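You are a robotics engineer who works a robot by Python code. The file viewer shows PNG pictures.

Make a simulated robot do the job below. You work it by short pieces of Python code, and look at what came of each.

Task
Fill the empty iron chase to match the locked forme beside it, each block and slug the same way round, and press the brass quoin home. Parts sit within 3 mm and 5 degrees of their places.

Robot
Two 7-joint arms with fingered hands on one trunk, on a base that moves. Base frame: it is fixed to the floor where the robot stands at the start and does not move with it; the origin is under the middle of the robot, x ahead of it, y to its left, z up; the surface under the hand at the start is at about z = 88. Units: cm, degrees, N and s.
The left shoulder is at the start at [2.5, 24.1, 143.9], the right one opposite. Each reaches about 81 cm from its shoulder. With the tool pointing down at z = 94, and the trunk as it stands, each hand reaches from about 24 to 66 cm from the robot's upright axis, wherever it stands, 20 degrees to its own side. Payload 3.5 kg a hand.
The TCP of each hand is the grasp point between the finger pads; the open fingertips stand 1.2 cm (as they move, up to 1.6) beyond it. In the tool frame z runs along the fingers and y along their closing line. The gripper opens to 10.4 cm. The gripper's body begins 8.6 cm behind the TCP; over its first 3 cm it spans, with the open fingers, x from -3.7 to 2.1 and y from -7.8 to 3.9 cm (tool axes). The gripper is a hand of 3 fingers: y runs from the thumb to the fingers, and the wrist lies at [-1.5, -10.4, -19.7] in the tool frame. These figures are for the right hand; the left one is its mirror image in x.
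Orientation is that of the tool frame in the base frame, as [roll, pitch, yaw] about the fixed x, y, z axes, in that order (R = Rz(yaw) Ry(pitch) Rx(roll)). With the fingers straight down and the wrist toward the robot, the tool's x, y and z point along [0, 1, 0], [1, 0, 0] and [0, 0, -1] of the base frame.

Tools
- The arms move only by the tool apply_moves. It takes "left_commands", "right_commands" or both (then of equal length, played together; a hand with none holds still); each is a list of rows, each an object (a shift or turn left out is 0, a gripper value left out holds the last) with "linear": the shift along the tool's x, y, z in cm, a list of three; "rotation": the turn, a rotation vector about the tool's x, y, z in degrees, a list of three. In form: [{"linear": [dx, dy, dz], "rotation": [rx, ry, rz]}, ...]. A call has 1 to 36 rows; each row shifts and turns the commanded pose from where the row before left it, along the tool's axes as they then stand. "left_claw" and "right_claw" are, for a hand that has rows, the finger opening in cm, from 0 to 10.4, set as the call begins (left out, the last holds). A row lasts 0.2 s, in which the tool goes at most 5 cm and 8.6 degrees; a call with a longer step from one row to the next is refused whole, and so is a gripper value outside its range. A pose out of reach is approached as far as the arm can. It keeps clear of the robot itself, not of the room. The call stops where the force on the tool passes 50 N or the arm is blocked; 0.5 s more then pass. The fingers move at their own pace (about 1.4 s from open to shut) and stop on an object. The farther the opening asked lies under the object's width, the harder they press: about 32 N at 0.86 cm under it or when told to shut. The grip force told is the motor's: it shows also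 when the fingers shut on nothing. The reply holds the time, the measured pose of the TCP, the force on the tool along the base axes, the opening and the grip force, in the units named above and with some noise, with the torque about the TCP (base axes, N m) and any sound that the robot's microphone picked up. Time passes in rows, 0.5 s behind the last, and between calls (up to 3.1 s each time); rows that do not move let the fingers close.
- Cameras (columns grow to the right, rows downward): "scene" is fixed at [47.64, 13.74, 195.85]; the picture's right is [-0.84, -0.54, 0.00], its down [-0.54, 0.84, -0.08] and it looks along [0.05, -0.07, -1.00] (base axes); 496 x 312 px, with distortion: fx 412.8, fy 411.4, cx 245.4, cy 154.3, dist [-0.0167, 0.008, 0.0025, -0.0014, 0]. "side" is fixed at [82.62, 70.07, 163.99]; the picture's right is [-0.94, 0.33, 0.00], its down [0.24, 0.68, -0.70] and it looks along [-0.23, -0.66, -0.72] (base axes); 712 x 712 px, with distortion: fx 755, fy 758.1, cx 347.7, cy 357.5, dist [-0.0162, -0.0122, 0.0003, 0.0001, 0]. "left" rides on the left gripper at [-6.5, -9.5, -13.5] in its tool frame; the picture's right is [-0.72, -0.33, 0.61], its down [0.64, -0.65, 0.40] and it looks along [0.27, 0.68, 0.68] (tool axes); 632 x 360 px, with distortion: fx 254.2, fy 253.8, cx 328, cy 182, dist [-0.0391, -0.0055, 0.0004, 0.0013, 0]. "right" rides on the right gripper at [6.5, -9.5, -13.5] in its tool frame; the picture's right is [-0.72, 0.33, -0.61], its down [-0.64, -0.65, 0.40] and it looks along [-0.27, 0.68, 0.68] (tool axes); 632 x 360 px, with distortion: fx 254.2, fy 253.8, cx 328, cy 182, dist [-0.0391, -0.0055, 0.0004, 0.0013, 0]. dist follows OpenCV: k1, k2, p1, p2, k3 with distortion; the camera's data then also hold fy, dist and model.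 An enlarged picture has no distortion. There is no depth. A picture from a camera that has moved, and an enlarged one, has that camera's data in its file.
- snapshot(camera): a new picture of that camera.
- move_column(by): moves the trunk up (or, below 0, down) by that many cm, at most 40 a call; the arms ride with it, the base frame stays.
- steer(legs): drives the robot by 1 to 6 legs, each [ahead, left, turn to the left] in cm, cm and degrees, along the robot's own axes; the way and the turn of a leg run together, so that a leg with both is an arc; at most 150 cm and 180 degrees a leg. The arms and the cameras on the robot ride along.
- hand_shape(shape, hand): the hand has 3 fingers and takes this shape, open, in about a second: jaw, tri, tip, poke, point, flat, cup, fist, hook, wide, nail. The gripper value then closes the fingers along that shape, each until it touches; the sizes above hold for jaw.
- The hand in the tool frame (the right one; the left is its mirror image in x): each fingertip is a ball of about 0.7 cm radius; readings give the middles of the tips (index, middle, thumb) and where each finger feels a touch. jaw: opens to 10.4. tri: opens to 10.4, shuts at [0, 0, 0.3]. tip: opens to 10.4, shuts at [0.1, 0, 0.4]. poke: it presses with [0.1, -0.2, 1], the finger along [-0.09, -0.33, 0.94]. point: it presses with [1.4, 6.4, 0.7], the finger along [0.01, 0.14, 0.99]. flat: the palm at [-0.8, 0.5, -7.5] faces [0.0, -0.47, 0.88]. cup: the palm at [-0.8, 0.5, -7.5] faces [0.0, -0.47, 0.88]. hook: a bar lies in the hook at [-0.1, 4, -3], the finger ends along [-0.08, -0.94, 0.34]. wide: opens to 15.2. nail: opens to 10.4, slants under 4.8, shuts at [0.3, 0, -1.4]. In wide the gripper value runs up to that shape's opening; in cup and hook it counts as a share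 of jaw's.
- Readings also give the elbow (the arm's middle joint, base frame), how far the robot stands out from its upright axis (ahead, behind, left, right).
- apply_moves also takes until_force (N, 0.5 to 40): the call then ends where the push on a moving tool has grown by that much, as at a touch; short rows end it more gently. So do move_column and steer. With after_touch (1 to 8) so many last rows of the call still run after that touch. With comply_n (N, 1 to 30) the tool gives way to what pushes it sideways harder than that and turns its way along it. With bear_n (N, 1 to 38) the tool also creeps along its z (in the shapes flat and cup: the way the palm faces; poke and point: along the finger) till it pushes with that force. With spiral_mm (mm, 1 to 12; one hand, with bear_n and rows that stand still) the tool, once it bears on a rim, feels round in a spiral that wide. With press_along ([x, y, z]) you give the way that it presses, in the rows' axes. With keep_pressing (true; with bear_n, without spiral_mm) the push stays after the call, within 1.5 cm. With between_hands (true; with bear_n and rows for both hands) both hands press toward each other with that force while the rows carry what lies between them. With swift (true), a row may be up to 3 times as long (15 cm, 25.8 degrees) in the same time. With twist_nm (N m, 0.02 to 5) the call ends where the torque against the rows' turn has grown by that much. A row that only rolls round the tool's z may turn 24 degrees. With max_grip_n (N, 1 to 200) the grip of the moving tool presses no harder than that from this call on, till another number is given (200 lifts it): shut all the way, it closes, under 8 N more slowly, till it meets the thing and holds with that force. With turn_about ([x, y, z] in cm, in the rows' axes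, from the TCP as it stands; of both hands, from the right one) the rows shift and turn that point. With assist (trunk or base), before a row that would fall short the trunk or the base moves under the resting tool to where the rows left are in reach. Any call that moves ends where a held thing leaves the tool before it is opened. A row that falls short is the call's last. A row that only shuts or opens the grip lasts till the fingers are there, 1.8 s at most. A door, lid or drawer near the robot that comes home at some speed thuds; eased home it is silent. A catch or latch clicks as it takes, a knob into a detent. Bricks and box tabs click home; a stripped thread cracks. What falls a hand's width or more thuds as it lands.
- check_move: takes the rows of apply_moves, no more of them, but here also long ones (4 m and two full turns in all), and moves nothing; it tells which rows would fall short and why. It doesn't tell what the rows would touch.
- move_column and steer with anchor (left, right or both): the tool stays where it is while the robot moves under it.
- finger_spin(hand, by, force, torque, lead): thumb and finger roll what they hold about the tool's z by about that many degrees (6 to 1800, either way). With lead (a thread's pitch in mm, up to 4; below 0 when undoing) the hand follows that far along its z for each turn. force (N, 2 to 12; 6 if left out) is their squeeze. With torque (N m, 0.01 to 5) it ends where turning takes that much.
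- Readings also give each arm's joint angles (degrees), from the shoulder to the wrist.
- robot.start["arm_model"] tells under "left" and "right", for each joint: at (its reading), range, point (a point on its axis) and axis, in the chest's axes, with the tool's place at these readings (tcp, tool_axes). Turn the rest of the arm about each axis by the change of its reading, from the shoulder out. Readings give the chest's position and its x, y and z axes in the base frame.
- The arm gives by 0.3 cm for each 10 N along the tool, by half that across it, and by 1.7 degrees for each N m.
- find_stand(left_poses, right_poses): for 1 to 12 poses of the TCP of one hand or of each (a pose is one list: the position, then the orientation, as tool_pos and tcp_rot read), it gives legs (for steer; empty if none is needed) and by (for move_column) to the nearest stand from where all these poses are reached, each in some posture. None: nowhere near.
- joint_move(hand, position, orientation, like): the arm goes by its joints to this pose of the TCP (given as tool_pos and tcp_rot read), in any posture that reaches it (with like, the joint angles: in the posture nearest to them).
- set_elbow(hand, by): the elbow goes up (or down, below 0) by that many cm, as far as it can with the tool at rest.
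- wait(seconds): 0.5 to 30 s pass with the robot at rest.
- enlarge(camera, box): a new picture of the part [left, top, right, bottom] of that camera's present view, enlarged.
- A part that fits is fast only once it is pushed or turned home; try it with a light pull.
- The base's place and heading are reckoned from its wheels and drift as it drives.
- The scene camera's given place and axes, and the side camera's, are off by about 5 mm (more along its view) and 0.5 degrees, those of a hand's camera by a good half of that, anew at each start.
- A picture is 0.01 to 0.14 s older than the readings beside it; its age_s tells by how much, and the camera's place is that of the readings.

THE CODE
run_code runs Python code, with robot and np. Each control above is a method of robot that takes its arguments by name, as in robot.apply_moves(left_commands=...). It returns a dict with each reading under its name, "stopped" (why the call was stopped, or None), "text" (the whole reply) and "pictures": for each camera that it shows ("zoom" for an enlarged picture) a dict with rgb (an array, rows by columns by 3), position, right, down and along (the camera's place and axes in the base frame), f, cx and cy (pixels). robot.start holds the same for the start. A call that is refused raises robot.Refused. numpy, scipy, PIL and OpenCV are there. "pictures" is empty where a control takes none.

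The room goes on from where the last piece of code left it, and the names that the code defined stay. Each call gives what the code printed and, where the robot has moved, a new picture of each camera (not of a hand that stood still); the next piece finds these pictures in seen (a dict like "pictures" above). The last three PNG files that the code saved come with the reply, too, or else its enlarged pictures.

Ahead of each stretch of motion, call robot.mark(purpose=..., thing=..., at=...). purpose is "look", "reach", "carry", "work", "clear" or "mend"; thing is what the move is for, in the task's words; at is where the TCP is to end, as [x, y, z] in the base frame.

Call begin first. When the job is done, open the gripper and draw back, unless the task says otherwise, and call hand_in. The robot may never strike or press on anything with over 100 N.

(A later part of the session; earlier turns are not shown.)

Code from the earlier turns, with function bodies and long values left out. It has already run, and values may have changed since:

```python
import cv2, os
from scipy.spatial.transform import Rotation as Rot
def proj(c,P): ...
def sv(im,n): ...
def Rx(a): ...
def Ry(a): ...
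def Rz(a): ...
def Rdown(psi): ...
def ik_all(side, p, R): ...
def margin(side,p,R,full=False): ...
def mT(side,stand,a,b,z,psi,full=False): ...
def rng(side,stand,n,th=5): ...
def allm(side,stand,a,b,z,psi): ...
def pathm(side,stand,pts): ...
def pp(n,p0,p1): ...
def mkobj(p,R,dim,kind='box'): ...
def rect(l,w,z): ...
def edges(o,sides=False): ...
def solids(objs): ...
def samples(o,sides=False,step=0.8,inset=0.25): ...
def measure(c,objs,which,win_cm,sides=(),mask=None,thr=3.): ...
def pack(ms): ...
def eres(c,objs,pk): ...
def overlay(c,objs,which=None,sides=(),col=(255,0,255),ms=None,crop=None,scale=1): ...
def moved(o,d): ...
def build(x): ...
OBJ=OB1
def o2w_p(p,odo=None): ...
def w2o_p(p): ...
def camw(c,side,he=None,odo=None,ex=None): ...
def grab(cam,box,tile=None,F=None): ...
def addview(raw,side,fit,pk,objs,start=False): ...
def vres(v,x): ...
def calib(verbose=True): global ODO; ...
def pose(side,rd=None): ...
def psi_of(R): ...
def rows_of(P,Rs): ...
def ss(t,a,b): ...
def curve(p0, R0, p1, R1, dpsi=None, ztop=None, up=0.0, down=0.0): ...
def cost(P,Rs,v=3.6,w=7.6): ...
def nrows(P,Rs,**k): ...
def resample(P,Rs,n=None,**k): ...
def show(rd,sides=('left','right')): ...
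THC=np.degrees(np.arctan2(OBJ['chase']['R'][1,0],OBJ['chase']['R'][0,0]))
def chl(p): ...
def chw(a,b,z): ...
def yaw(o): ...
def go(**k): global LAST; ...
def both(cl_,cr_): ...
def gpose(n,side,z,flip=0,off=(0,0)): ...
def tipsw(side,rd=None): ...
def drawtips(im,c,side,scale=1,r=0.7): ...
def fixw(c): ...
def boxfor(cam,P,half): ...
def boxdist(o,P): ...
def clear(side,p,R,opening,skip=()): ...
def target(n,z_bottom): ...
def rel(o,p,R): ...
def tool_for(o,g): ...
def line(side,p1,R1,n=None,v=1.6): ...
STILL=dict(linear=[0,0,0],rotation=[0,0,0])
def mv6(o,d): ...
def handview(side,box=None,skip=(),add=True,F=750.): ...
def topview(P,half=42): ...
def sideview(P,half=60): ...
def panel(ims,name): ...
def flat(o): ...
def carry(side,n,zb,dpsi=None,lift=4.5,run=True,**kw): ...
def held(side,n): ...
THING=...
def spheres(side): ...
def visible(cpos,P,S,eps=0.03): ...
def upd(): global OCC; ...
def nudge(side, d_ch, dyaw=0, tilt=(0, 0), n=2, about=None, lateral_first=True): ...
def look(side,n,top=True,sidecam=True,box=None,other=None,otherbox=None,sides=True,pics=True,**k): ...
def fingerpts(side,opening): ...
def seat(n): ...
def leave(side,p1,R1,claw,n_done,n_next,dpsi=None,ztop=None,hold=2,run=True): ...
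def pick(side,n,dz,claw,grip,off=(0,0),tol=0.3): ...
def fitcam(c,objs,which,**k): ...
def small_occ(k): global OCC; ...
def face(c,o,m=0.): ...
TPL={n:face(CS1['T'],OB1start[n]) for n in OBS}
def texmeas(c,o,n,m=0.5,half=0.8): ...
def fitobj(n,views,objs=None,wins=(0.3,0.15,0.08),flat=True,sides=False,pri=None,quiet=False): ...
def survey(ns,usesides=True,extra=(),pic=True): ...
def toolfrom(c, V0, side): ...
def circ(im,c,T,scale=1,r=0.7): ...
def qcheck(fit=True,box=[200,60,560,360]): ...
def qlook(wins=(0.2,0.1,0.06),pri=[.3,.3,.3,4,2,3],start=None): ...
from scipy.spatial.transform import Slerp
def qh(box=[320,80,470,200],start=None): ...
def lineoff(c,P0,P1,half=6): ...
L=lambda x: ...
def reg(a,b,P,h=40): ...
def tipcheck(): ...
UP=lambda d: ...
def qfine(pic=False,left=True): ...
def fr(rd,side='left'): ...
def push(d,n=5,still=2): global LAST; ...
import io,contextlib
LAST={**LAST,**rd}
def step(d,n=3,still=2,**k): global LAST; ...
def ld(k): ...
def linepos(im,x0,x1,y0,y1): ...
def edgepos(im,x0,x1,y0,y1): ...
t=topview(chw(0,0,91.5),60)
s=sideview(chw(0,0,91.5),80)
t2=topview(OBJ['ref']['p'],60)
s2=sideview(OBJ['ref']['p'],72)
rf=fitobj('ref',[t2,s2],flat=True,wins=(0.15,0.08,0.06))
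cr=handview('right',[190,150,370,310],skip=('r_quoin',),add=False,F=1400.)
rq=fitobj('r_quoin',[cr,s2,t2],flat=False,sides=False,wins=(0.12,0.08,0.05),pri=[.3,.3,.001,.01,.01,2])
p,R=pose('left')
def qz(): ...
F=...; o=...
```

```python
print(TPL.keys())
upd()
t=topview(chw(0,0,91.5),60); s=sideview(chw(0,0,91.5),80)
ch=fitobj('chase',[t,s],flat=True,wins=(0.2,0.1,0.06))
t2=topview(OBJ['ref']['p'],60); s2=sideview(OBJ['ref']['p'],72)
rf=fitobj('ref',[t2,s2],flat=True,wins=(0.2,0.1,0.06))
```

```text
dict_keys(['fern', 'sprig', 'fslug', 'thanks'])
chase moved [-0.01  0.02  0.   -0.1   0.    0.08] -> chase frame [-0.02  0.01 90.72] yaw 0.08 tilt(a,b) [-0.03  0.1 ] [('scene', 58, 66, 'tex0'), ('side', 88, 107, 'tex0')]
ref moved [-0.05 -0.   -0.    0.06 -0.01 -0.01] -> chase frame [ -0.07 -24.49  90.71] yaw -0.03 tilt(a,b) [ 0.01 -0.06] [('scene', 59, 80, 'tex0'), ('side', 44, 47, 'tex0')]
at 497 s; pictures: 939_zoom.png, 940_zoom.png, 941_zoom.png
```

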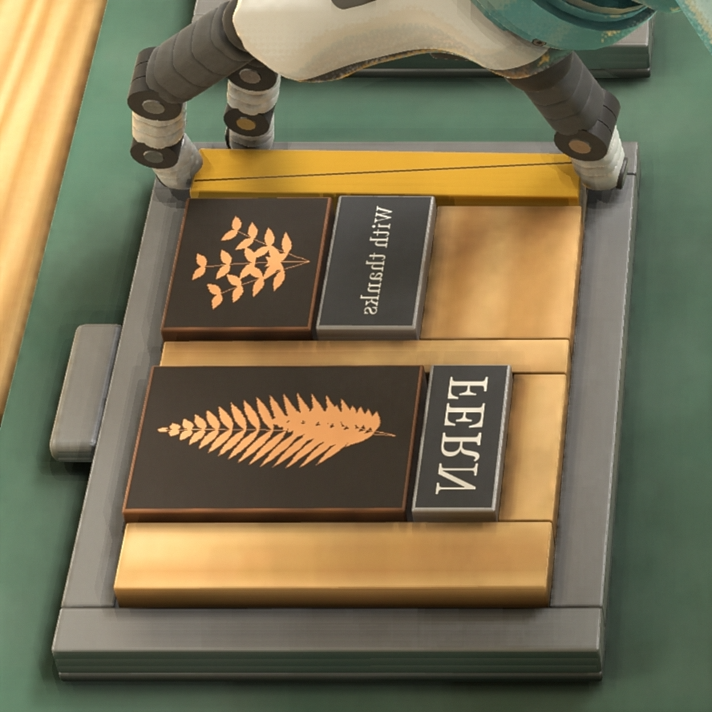

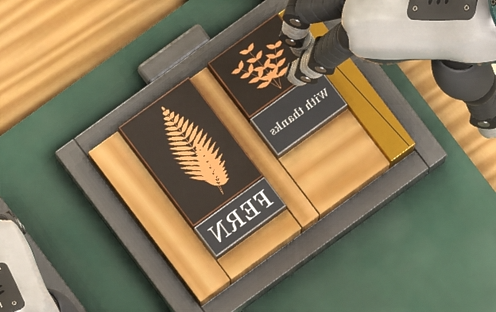

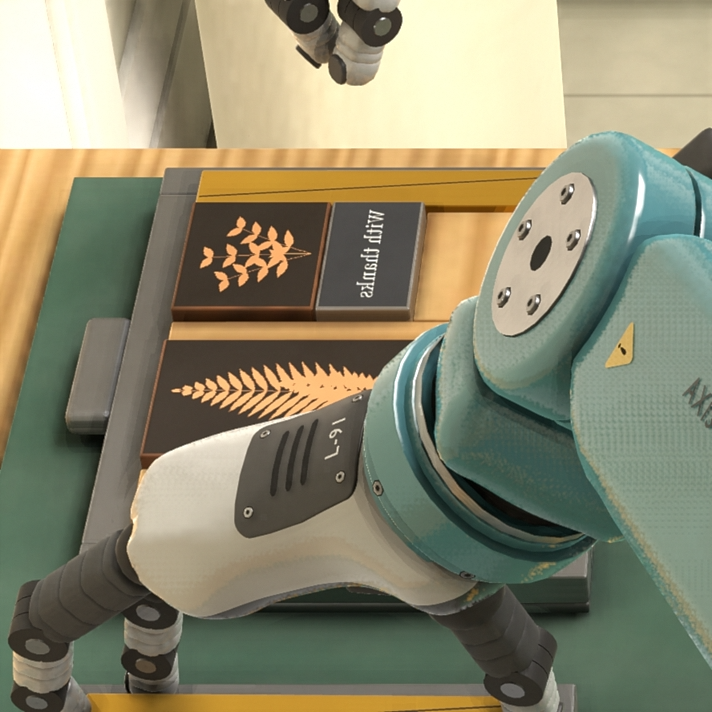

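```python
def qz(pic=False):
    with contextlib.redirect_stdout(io.StringIO()):
        upd(); cr=handview('right',[140,0,320,110],skip=('quoin',),add=False,F=1300.)
        sd,_=fitcam(sideview(chw(0,-7.5,90.8),58),OBJ,['chase','ref','r_wide','reglet','thanks','sprig','square'],wins=(0.2,0.1,0.06),pri=(.002,.002,.002,.2,.2,.05))
        Vs=[cr,sd]
        for w in((0.25,0.15,0.08),(0.12,0.08,0.05)): OBJ['quoin']=fitobj('quoin',Vs,flat=False,sides=True,wins=w,pri=[.3,.3,.3,2,2,3])
    o=OBJ['quoin']; print('      quoin',['%.3f'%v for v in chl(o['p'])],'yaw %.2f'%((yaw(o)-THC+180)%360-180),'ends z',[round(float((o['p']+o['R'][:,0]*s)[2]),3) for s in(5.95,-5.95)],'roll %.1f'%np.degrees(OBJ['chase']['R'].T@o['R'][:,2])[1])
    if pic: sv(overlay(sd,OBJ,sides=['quoin'],scale=2),'ovs.png'); sv(overlay(cr,OBJ,sides=['quoin']),'ovr.png')
qz(); qz(); qz(True)
```

```text
quoin ['0.055', '-7.459', '91.853'] yaw -0.69 ends z [91.9, 91.807] roll -0.5
      quoin ['0.048', '-7.474', '91.860'] yaw -0.55 ends z [91.882, 91.837] roll -1.0
      quoin ['0.045', '-7.468', '91.850'] yaw -0.46 ends z [91.919, 91.782] roll -0.7
at 505 s; pictures: ovs.png, ovr.png
```

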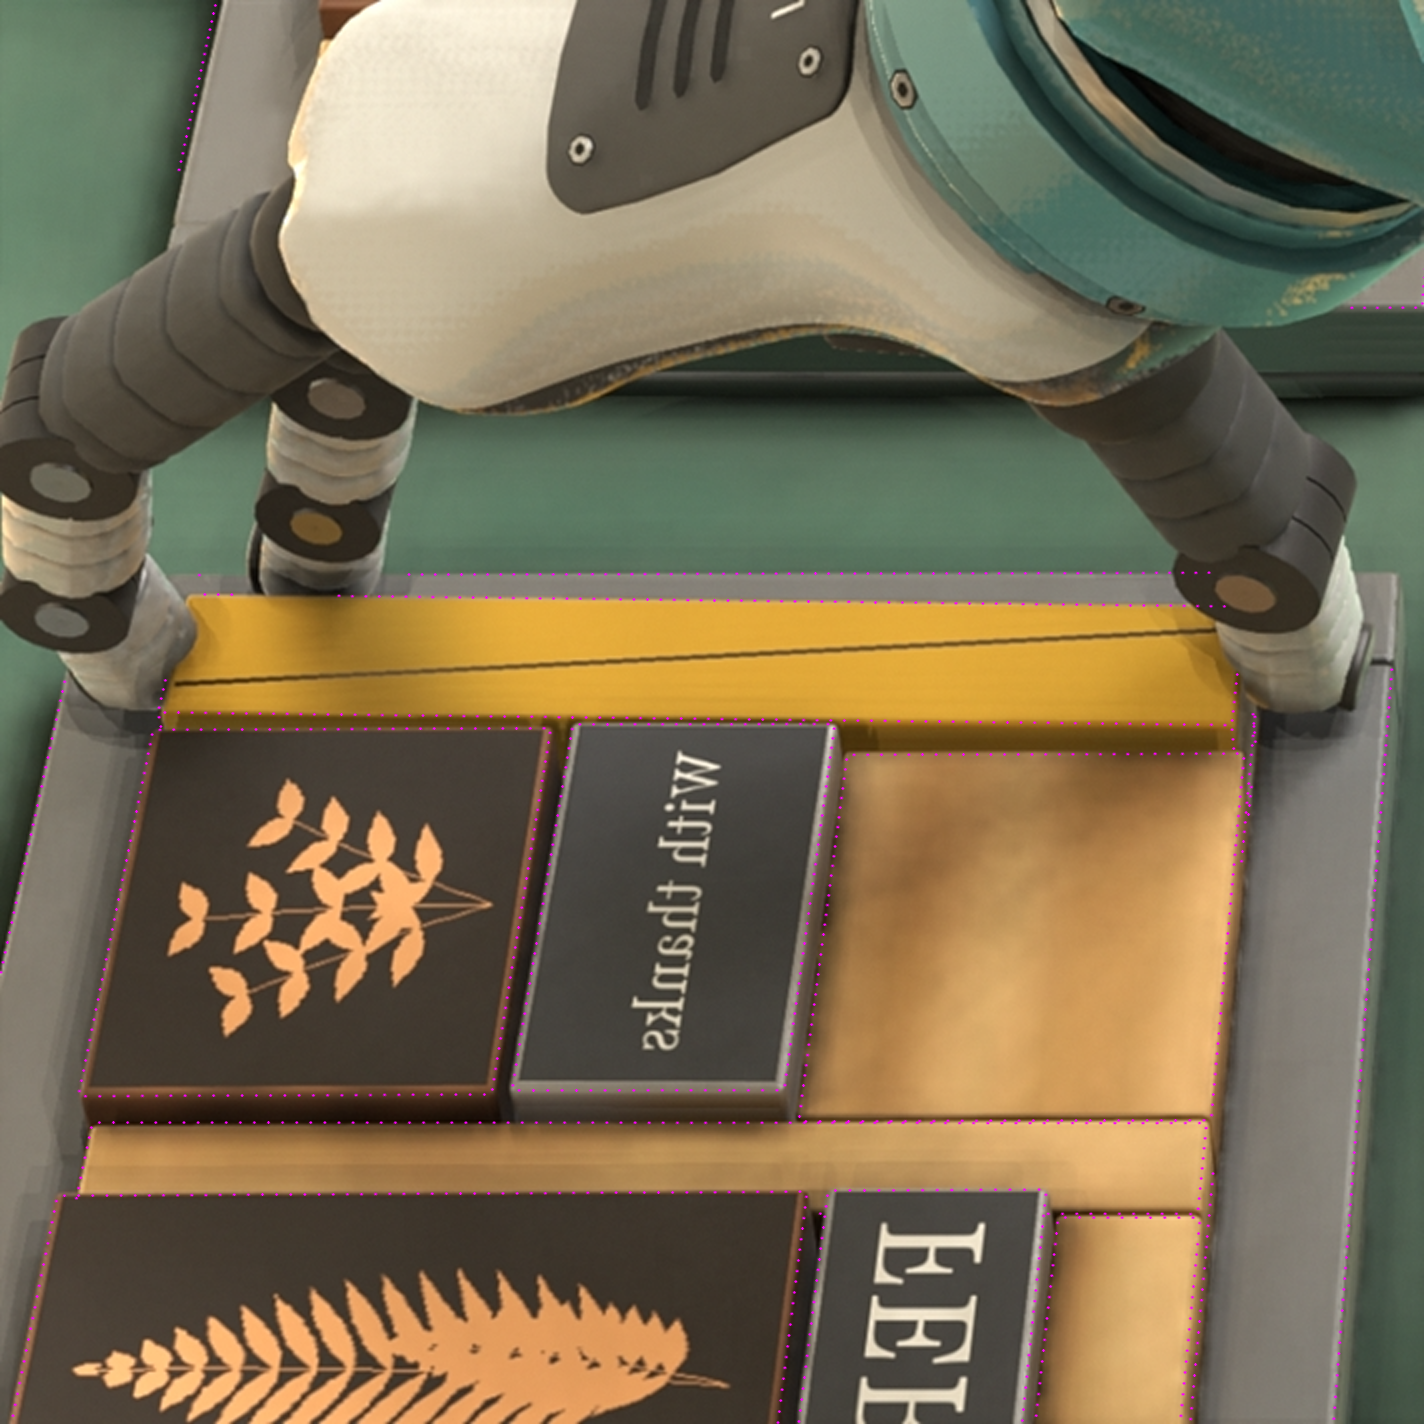

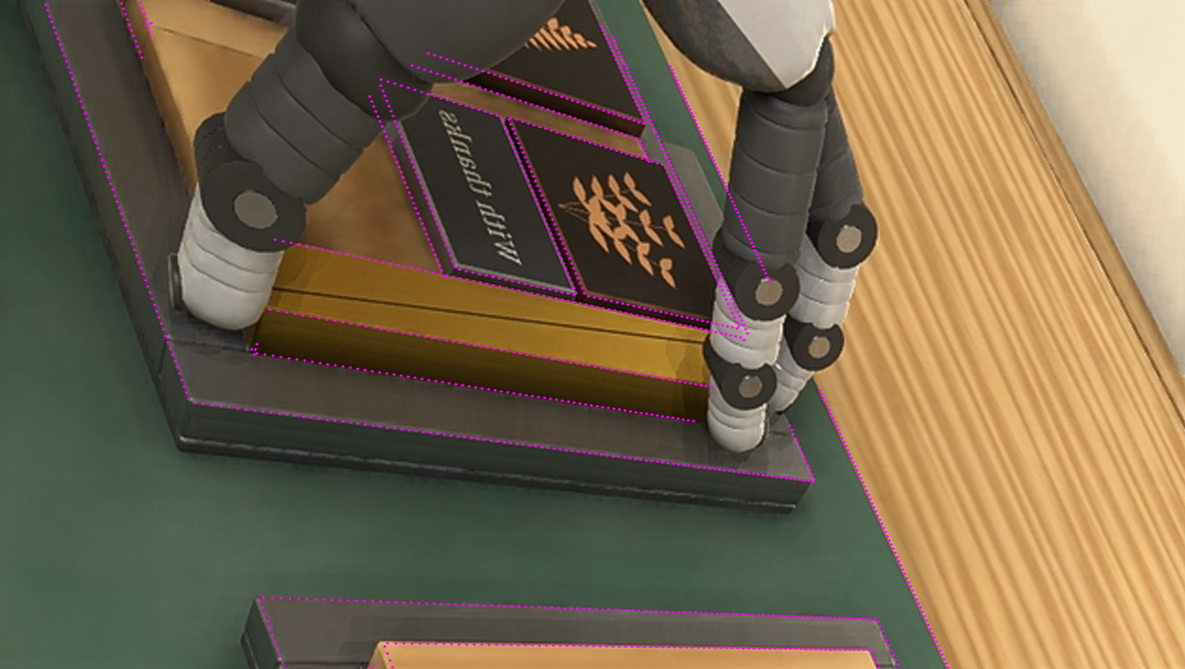

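```python
o=OBJ['quoin']
rd,F=step([-0.02,-0.02,0.04],n=2,still=1,dyaw=0.45,tilt=(0.3,0),about=o['p'])
o=OBJ['quoin']; print('yaw',(yaw(o)-THC+180)%360-180)
```

```text
None tcp [-0.13 -8.47 91.68] grip 8.7 tips [[6.46, -0.34, -0.26], [-6.47, -0.66, -0.34]]
   chase-frame F [ 1.5 -0.2  2.7] T [ 0.03 -0.01 -0.02] []
      quoin ['0.027', '-7.546', '91.840'] yaw 0.18 ends z [91.939, 91.742] roll -2.3
yaw 0.1836615633036729
at 510 s; pictures: scene, side, 949_zoom.png, 950_zoom.png
```

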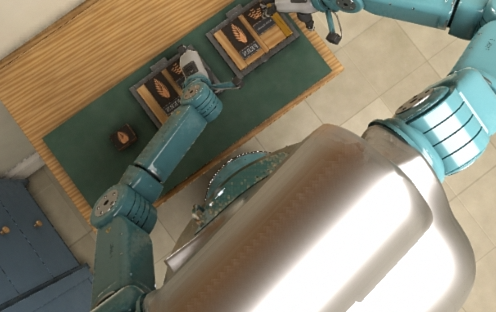

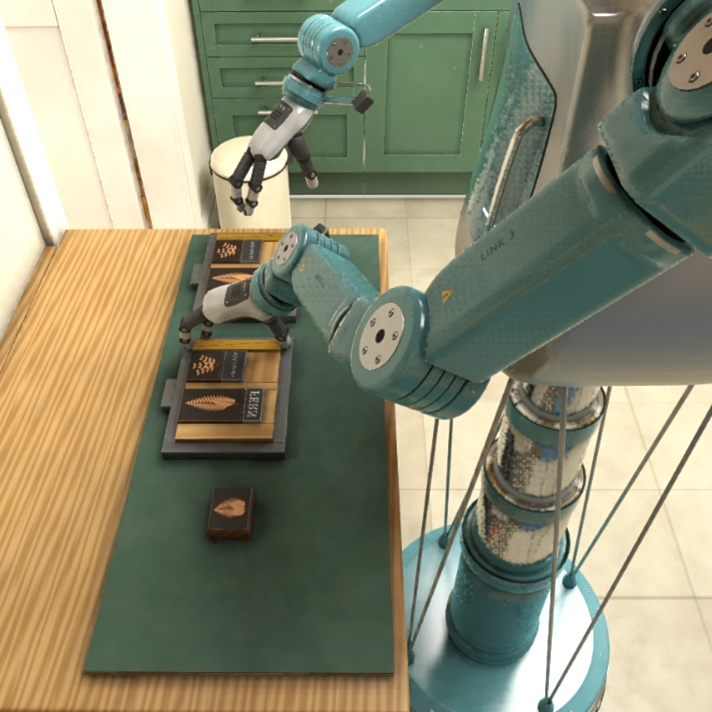

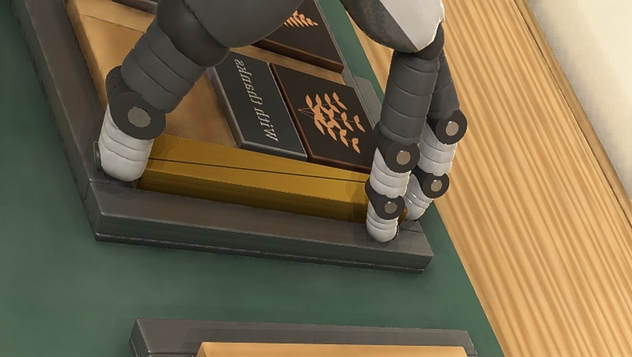

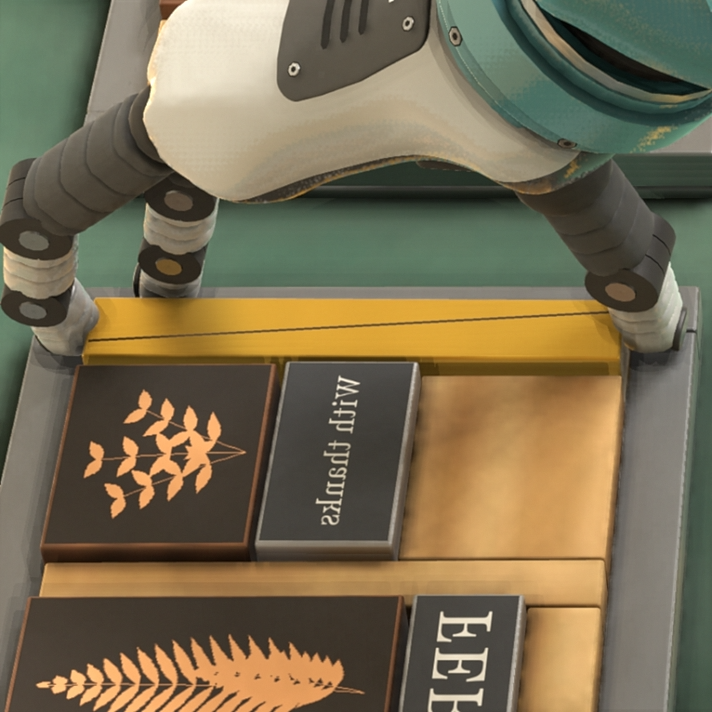

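```python
p,R=pose('left'); A=OBJ['chase']['R']
R1=Rdown(THC-3.0)
tgt=chw(-0.1,-7.5,94.6)-R1@np.array([-0.2,-0.05,0]); tgt[2]=94.5
robot.mark(purpose='clear',thing=THING['quoin'],at=[float(v) for v in w2o_p(tgt)])
sl=Slerp([0,1],Rot.from_matrix([R,R1]))
P=[p,p,p+[0,0,0.9],np.r_[(p[:2]+tgt[:2])/2,p[2]+2.0],tgt]
rows=rows_of(np.array(P),np.array([R,R,R,sl(0.5).as_matrix(),R1])); rows[0]=STILL
rd=go(left_commands=rows,left_claw=13.4)
qz(); qz(True)
robot.mark(purpose='work',thing=THING['quoin'],at=[float(v) for v in w2o_p(np.r_[tgt[:2],92.6])])
rd=robot.hand_shape(shape='poke',hand='left'); LAST={**LAST,**rd}; show(rd,['left'])
p,R=pose('left'); print(chl(p+R@np.array([-0.2,0.05,0.33])))
```

```text
t 512.8 stopped: None
left chase-frame [-0.23 -7.15 94.52] psi -3.0 tilt [-0.09  0.04] F [-0.8, 0.5, 0.0] T [-0.02, -0.01, -0.02] open 13.35 grip 0.0 
   tips [[-0.6, 7.31, -0.63], [1.08, 7.42, -0.64], [-0.08, -7.44, -0.71]] q [41.4, -4.1, -84.3, 67.5, 3.7, -70.2, 80.6]
  > left joints allow a turn about the tool's z of: [60.0, -20.0]
      quoin ['-0.054', '-7.499', '91.850'] yaw 0.16 ends z [91.856, 91.844] roll -0.9
      quoin ['-0.051', '-7.499', '91.851'] yaw 0.13 ends z [91.855, 91.847] roll -0.9
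t 518.4 stopped: None
left chase-frame [-0.22 -7.16 94.51] psi -3.0 tilt [-0.09  0.04] F [0.2, 0.1, -0.1] T [0.01, 0.02, -0.01] open 0.01 grip 0.2 
   tips [[-0.21, 0.25, 0.35], [0.96, -0.37, -4.45], [-1.27, 0.1, -3.59]] q [41.4, -4.1, -84.3, 67.5, 3.7, -70.1, 80.7]
[-0.19 -7.36 94.18]
at 518 s; pictures: scene, left, side, ovs.png, ovr.png
```

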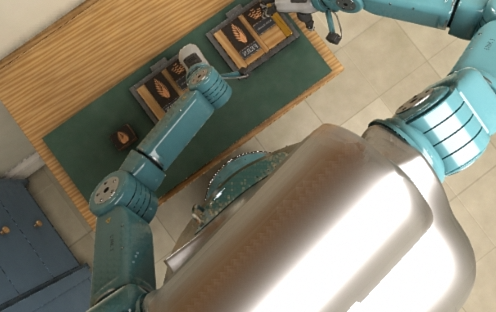

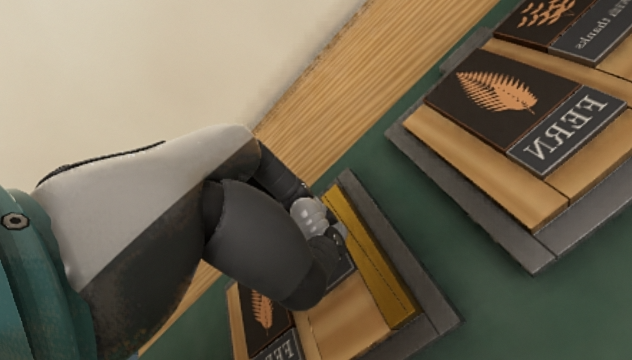

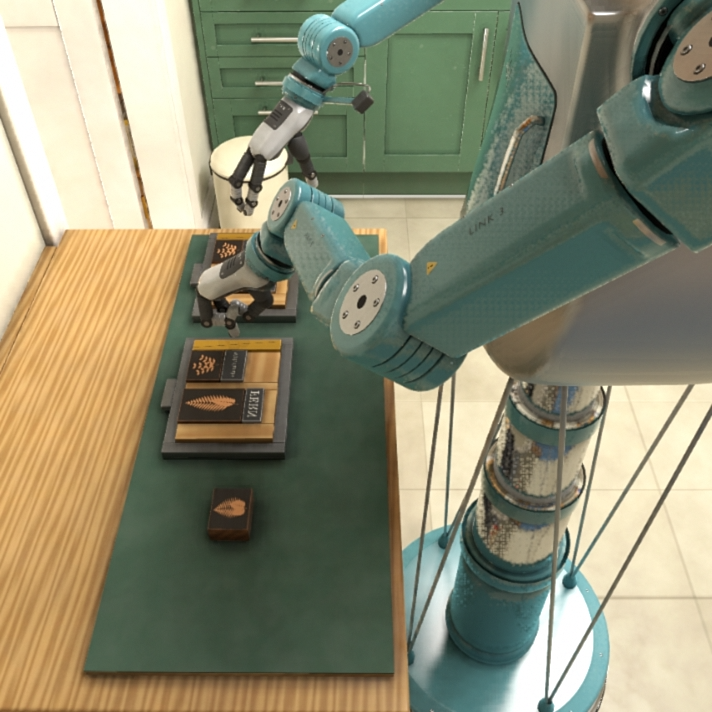

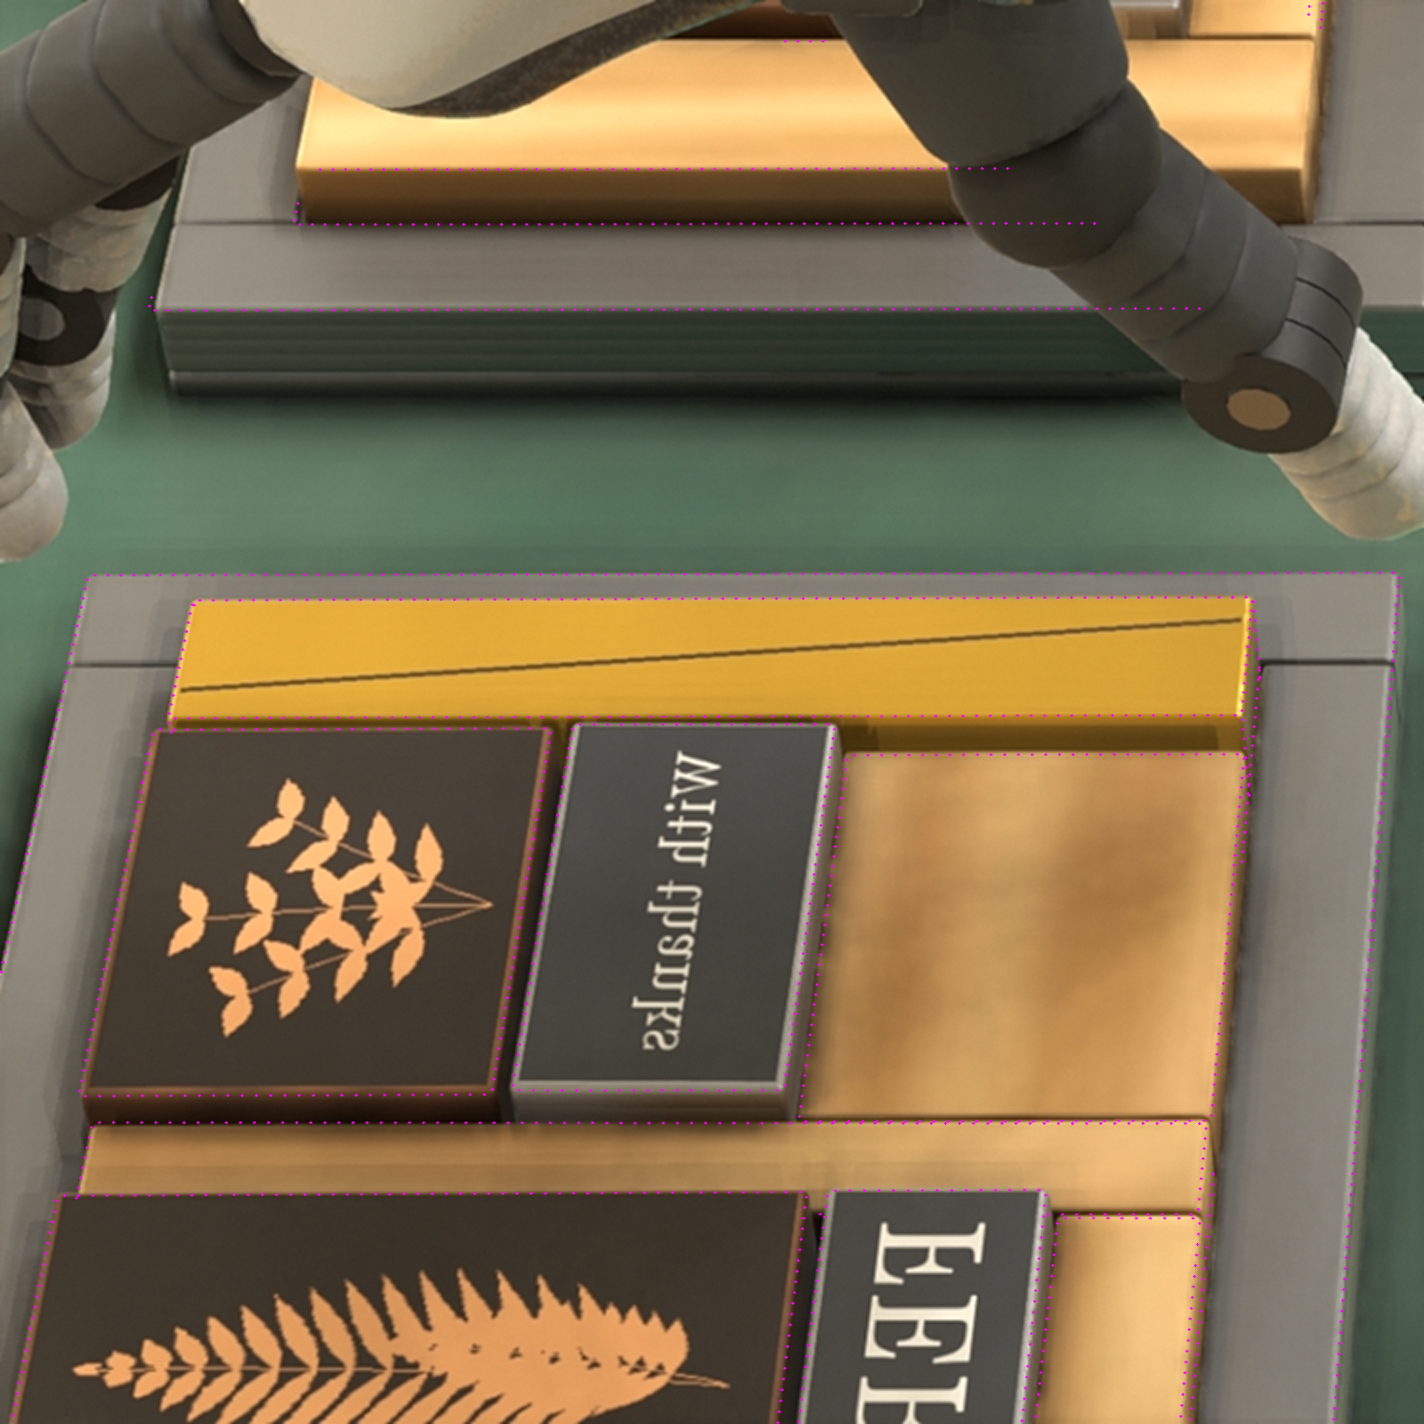

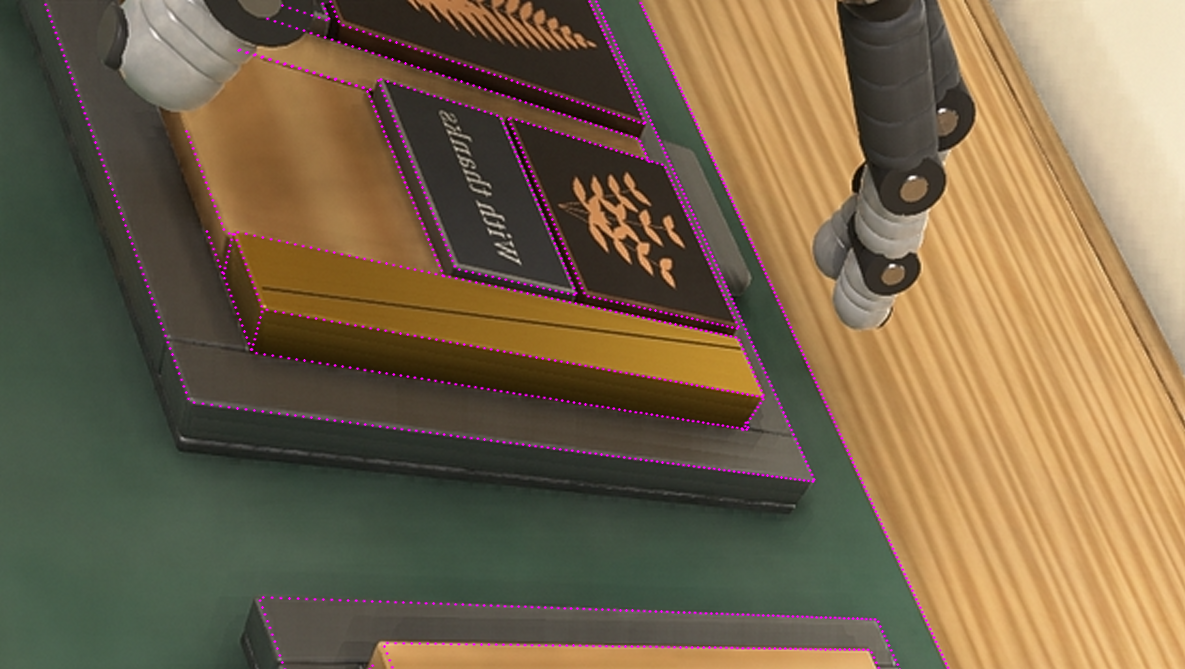

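```python
rd=go(left_commands=nudge('left',[0.05,-0.17,-1.5],n=3),until_force=2.5); F=fr(rd)
print(np.array([chl(t) for t in tipsw('left')])[0]); qz()
for k in range(10):
    dz=-0.14 if F[2]<1 else -0.08
    rd,F=push([np.clip(F[0]*0.02,-.04,.04),np.clip(F[1]*0.02,-.04,.04)+0.01,dz],n=3); qz()
    if 'heard' in rd['text'] or F[2]>25: break
```

```text
t 521.5 stopped: None
left chase-frame [ 0.03 -7.63 92.85] psi -2.8 tilt [-0.18  0.08] F [-0.4, 0.3, 0.7] T [-0.03, 0.0, 0.02] open 0.01 grip 0.0 
   tips [[-0.23, 0.07, 0.31], [0.97, -0.4, -4.66], [-0.56, -0.39, -4.08]] q [40.6, -5.9, -84.5, 62.3, 2.8, -66.6, 81.0]
  > left joints allow a turn about the tool's z of: [60.0, -10.0]
   chase-frame F [-0.5  0.1  0.7] T [-0.03 -0.01  0.02] []
[ 0.09 -7.86 92.54]
      quoin ['-0.054', '-7.497', '91.857'] yaw 0.16 ends z [91.865, 91.848] roll -1.0
t 525.3 None tip [ 0.05 -7.69 92.53]   chase-frame F [ 0.1 -0.3  0.8] T [0.01 0.   0.02] []
      quoin ['-0.052', '-7.505', '91.855'] yaw -0.07 ends z [91.868, 91.843] roll -1.2
t 528.7 None tip [-0.32 -7.66 92.49]   chase-frame F [0.2 0.3 0.6] T [-0.01 -0.01 -0.02] []
      quoin ['0.045', '-7.522', '91.860'] yaw 0.12 ends z [91.81, 91.91] roll -1.9
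t 532.6 None tip [ 0.07 -7.72 92.4 ]   chase-frame F [-0.9 -0.1  4.7] T [-0.   -0.02  0.01] ['heard: snap']
      quoin ['-0.010', '-7.499', '91.743'] yaw -0.35 ends z [91.755, 91.73] roll -0.9
at 534 s; pictures: scene, left, side, 967_zoom.png, 969_zoom.png, 970_zoom.png
```

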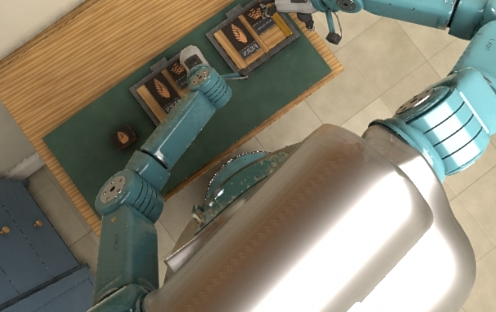

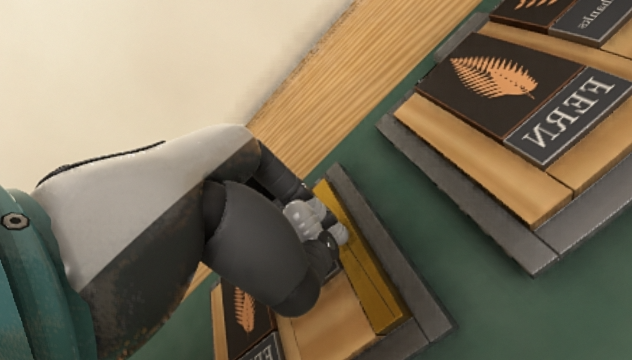

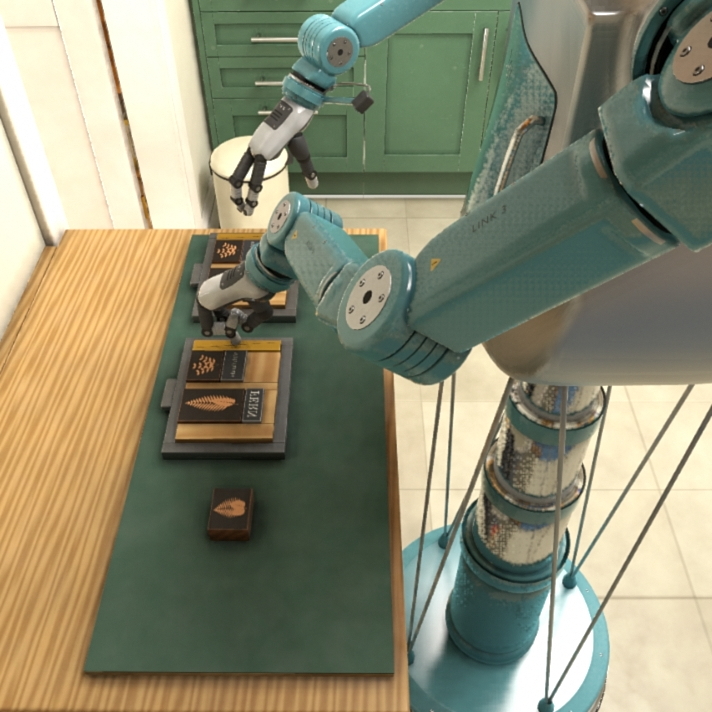

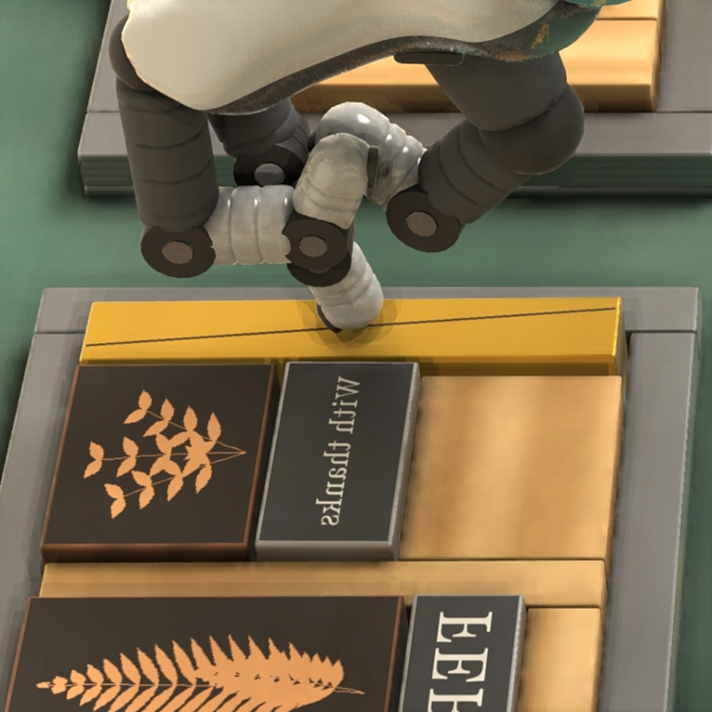

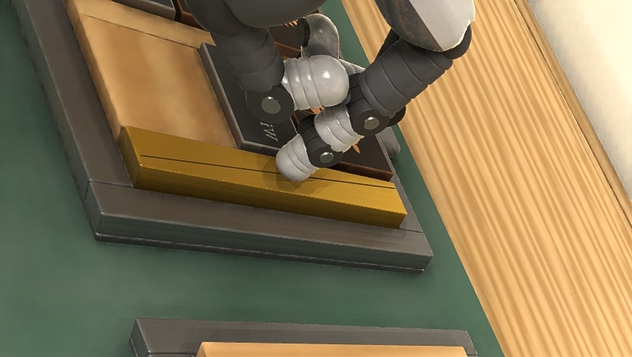

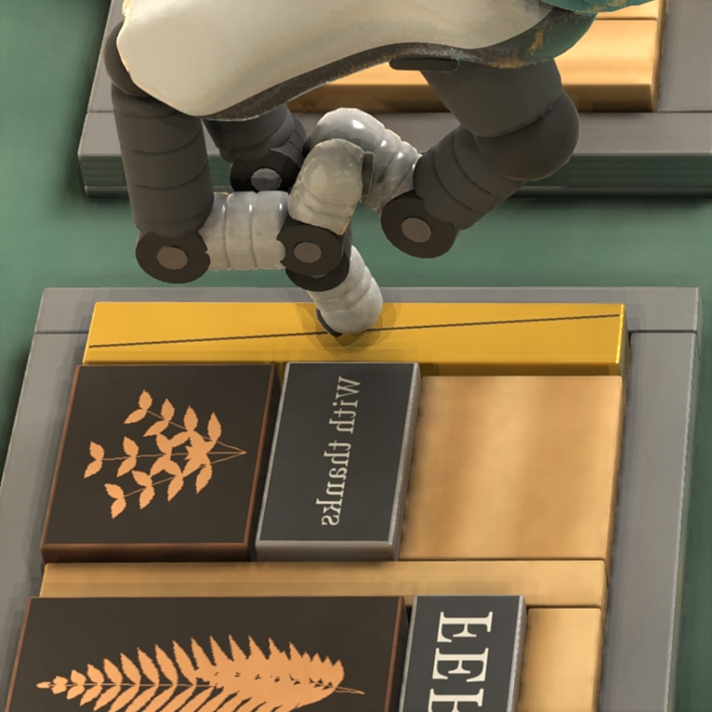

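```python
p,R=pose('left')
robot.mark(purpose='clear',thing=THING['quoin'],at=[float(v) for v in w2o_p(p+np.array([0,0,0.4]))])
for k in range(6):
    rd,F=push([np.clip(F[0]*0.015,-.04,.04),np.clip(F[1]*0.015,-.04,.04),0.09],n=3,still=3); qz()
    if 'heard' in rd['text'] or (F[2]<0.6 and k>1): break
```

```text
t 536.1 None tip [ 0.07 -7.65 92.52]   chase-frame F [1.  0.9 4.6] T [-0.02  0.02  0.  ] []
      quoin ['-0.008', '-7.496', '91.741'] yaw -0.37 ends z [91.755, 91.728] roll -0.8
t 539.9 None tip [-0.29 -7.63 92.41]   chase-frame F [-0.1  0.1  0.3] T [ 0.01  0.   -0.01] []
      quoin ['-0.005', '-7.495', '91.742'] yaw -0.36 ends z [91.752, 91.731] roll -0.8
t 543.5 None tip [-0.07 -7.53 92.45]   chase-frame F [-0.   0.2  0. ] T [-0.01 -0.03  0.02] []
      quoin ['-0.009', '-7.498', '91.743'] yaw -0.37 ends z [91.754, 91.732] roll -0.9
at 545 s; pictures: scene, side, 977_zoom.png, 979_zoom.png, 980_zoom.png
```

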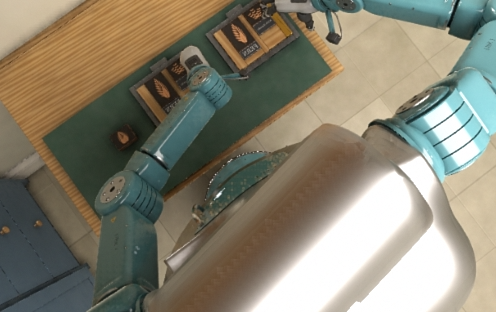

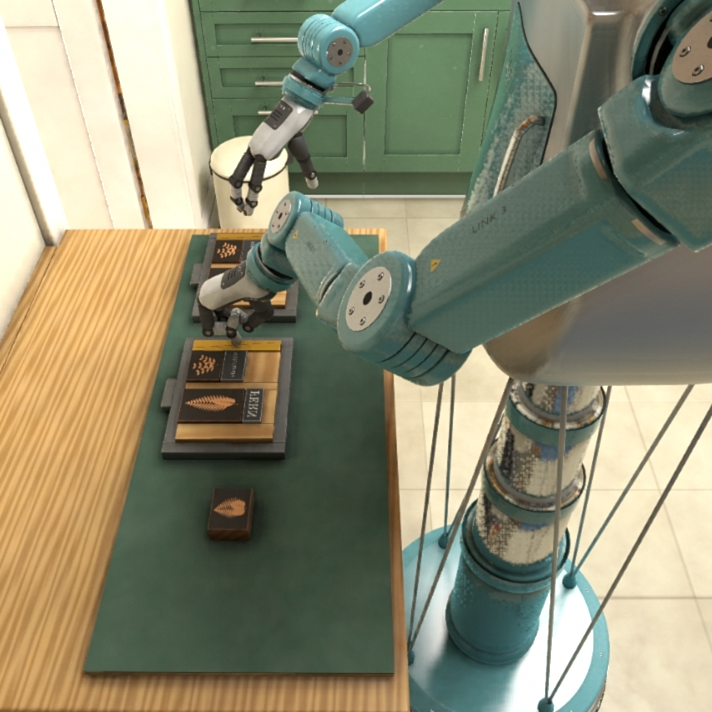

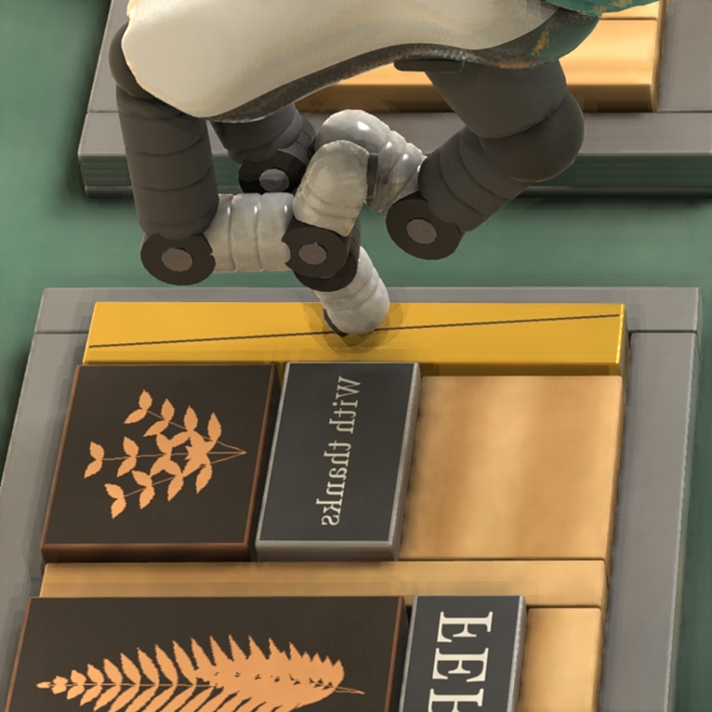

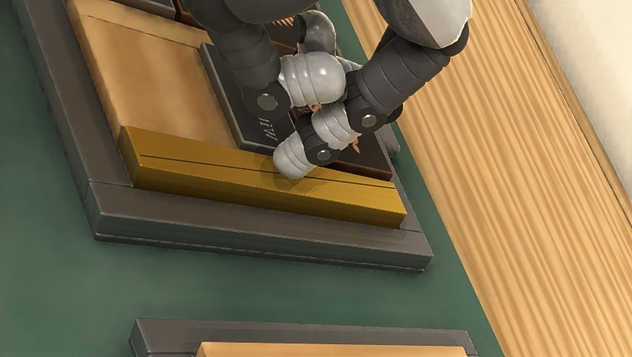

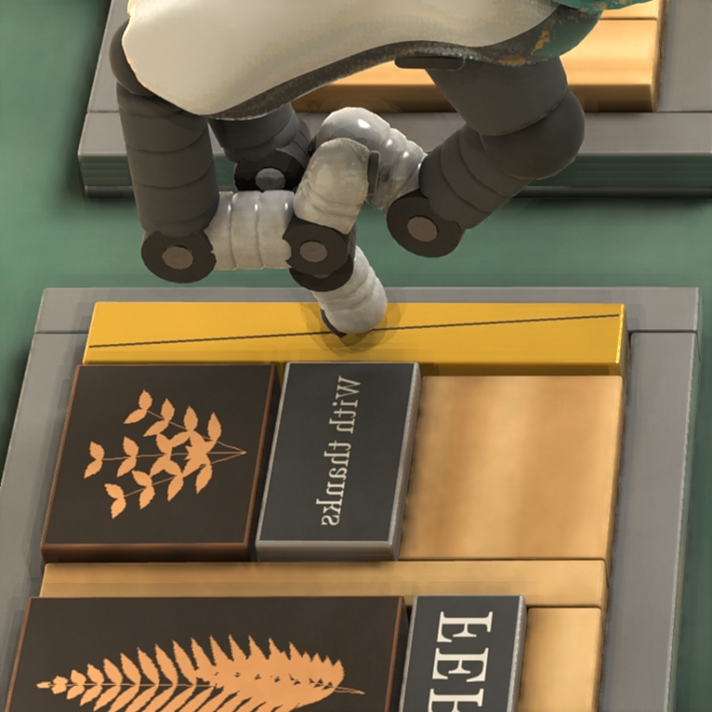

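```python
p,R=pose('left')
p1=chw(-15,10,104); R1=Rdown(THC-25)
P=[p,p+[0,0,0.6],p+[0,0,2.4]]; Rs=[R,R,R]
sl=Slerp([0,1],Rot.from_matrix([R,R1])); c0=P[-1]; c1=c0+np.array([0,0,7.])
for t in np.linspace(0,1,11)[1:]:
    P.append((1-t)**2*c0+2*t*(1-t)*c1+t*t*p1); Rs.append(sl(t**1.5).as_matrix())
rows=rows_of(np.array(P),np.array(Rs))
print(max(np.linalg.norm(r['linear']) for r in rows),robot.check_move(left_commands=rows)['text'].split('\n')[0])
robot.mark(purpose='clear',thing=THING['quoin'],at=[float(v) for v in w2o_p(p1)])
rd=go(left_commands=rows)
rd=robot.hand_shape(shape='jaw',hand='left'); LAST={**LAST,**rd}; show(rd,['left'])
upd(); qz(); 
cl=handview('left',[300,70,480,260],add=False,F=1000.); cr=handview('right',[120,0,360,200],add=False,F=1100.)
t=topview(chw(0,0,91.5),60); s=sideview(chw(0,0,91.5),72)
ch=fitobj('chase',[t,s,cl,cr],flat=True,wins=(0.2,0.1,0.06),quiet=True)
NOM={'wide':(0,7.3),'fern':(2.0,3.3),'fslug':(-3.2,3.3),'short':(-5.2,3.3),'reglet':(0,-0.2),'sprig':(3.75,-3.7),'thanks':(0,-3.7),'square':(-3.75,-3.7),'quoin':(0,-7.5)}
for n in NOM:
    o=fitobj(n,[t,s,cl,cr],flat=False,wins=(0.2,0.1,0.08),pri=[.3,.3,.05,.3,.3,3],quiet=True); q=(o['p']-ch['p'])@ch['R']
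    print('%-7s off (%.2f, %.2f) = %.1f mm, top %.2f, yaw %.1f'%(n,q[0]-NOM[n][0],q[1]-NOM[n][1],10*np.hypot(q[0]-NOM[n][0],q[1]-NOM[n][1]),o['p'][2],(yaw(o)-yaw(ch)+90)%180-90))
sp=fitobj('spare',[topview(OBJ['spare']['p']),sideview(OBJ['spare']['p'])],flat=True)
t2=topview(chw(0,-12,91.5),110)
def plan(c,o,S=24):
    aa=np.arange(9,-9,-1/S); bb=np.arange(11,-11,-1/S); Aa,Bb=np.meshgrid(aa,bb,indexing='ij')
    Pw=o['p']+np.stack([Aa,Bb,np.full_like(Aa,1.1)],-1).reshape(-1,3)@o['R'].T; u=proj(c,Pw).reshape(*Aa.shape,2).astype(np.float32)
    return cv2.remap(c['img'],u[...,0],u[...,1],cv2.INTER_CUBIC)
sv(np.hstack([plan(topview(chw(0,0,91.5),52),OBJ['chase']),plan(topview(OBJ['ref']['p'],52),OBJ['ref'])]),'cmp.png')
sv(sideview(chw(0,-12,91.5),130)['img'],'z.png')
rd=robot.wait(seconds=2); print([l for l in rd['text'].split('\n') if 'heard' in l])
```

```text
4.350220827728174 every row is in reach
t 550.2 stopped: None
left chase-frame [-14.92  10.18 103.9 ] psi -24.8 tilt [ 0.07 -0.07] F [-0.3, -0.3, 0.4] T [0.01, 0.01, 0.03] open 0.01 grip 0.1 
   tips [[-0.19, 0.14, 0.31], [0.97, -0.4, -4.66], [-0.56, -0.39, -4.08]] q [42.9, 43.6, -93.9, 135.8, 4.2, -77.2, 72.6]
  > left joints allow a turn about the tool's z of: [70.0, -20.0]
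t 551.2 stopped: None
left chase-frame [-14.93  10.17 103.9 ] psi -24.8 tilt [-0.  0.] F [0.8, 0.0, -0.4] T [-0.03, 0.03, -0.05] open 9.29 grip 0.1 
   tips [[-0.69, 5.52, 0.46], [1.03, 5.32, 0.43], [-0.03, -5.53, 0.25]] q [42.9, 43.4, -93.8, 135.8, 4.4, -77.3, 72.6]
      quoin ['-0.011', '-7.498', '91.739'] yaw -0.40 ends z [91.744, 91.735] roll -0.7
left 2 (769, 861, 3)
left fit [-0.03  0.03  0.05 -0.05  0.11 -0.07] 309 med 0.01 inl 0.94
right 4 (924, 1148, 3)
right fit [0.08 0.06 0.03 0.14 0.03 0.11] 385 med 0.012 inl 0.99
wide    off (-0.05, 0.03) = 0.6 mm, top 91.55, yaw 0.2
fern    off (0.02, 0.08) = 0.9 mm, top 92.00, yaw 0.3
fslug   off (-0.10, 0.03) = 1.1 mm, top 92.01, yaw 0.2
short   off (-0.08, 0.09) = 1.2 mm, top 91.56, yaw -0.1
reglet  off (-0.06, 0.10) = 1.2 mm, top 91.53, yaw 0.1
sprig   off (0.04, 0.17) = 1.8 mm, top 92.00, yaw 0.3
thanks  off (-0.08, 0.10) = 1.2 mm, top 92.00, yaw -0.0
square  off (-0.07, 0.17) = 1.8 mm, top 91.54, yaw 0.0
quoin   off (-0.01, 0.00) = 0.1 mm, top 91.74, yaw -0.5
spare moved [-0.04  0.03  0.    0.    0.   -0.2 ] -> chase frame [-1.97 18.51 91.54] yaw -0.12 tilt(a,b) [ 0. -0.] [('scene', 11, 22, 'tex0'), ('side', 18, 22, 'tex0')]
[]
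at 565 s; pictures: scene, left, side, cmp.png, z.png
```

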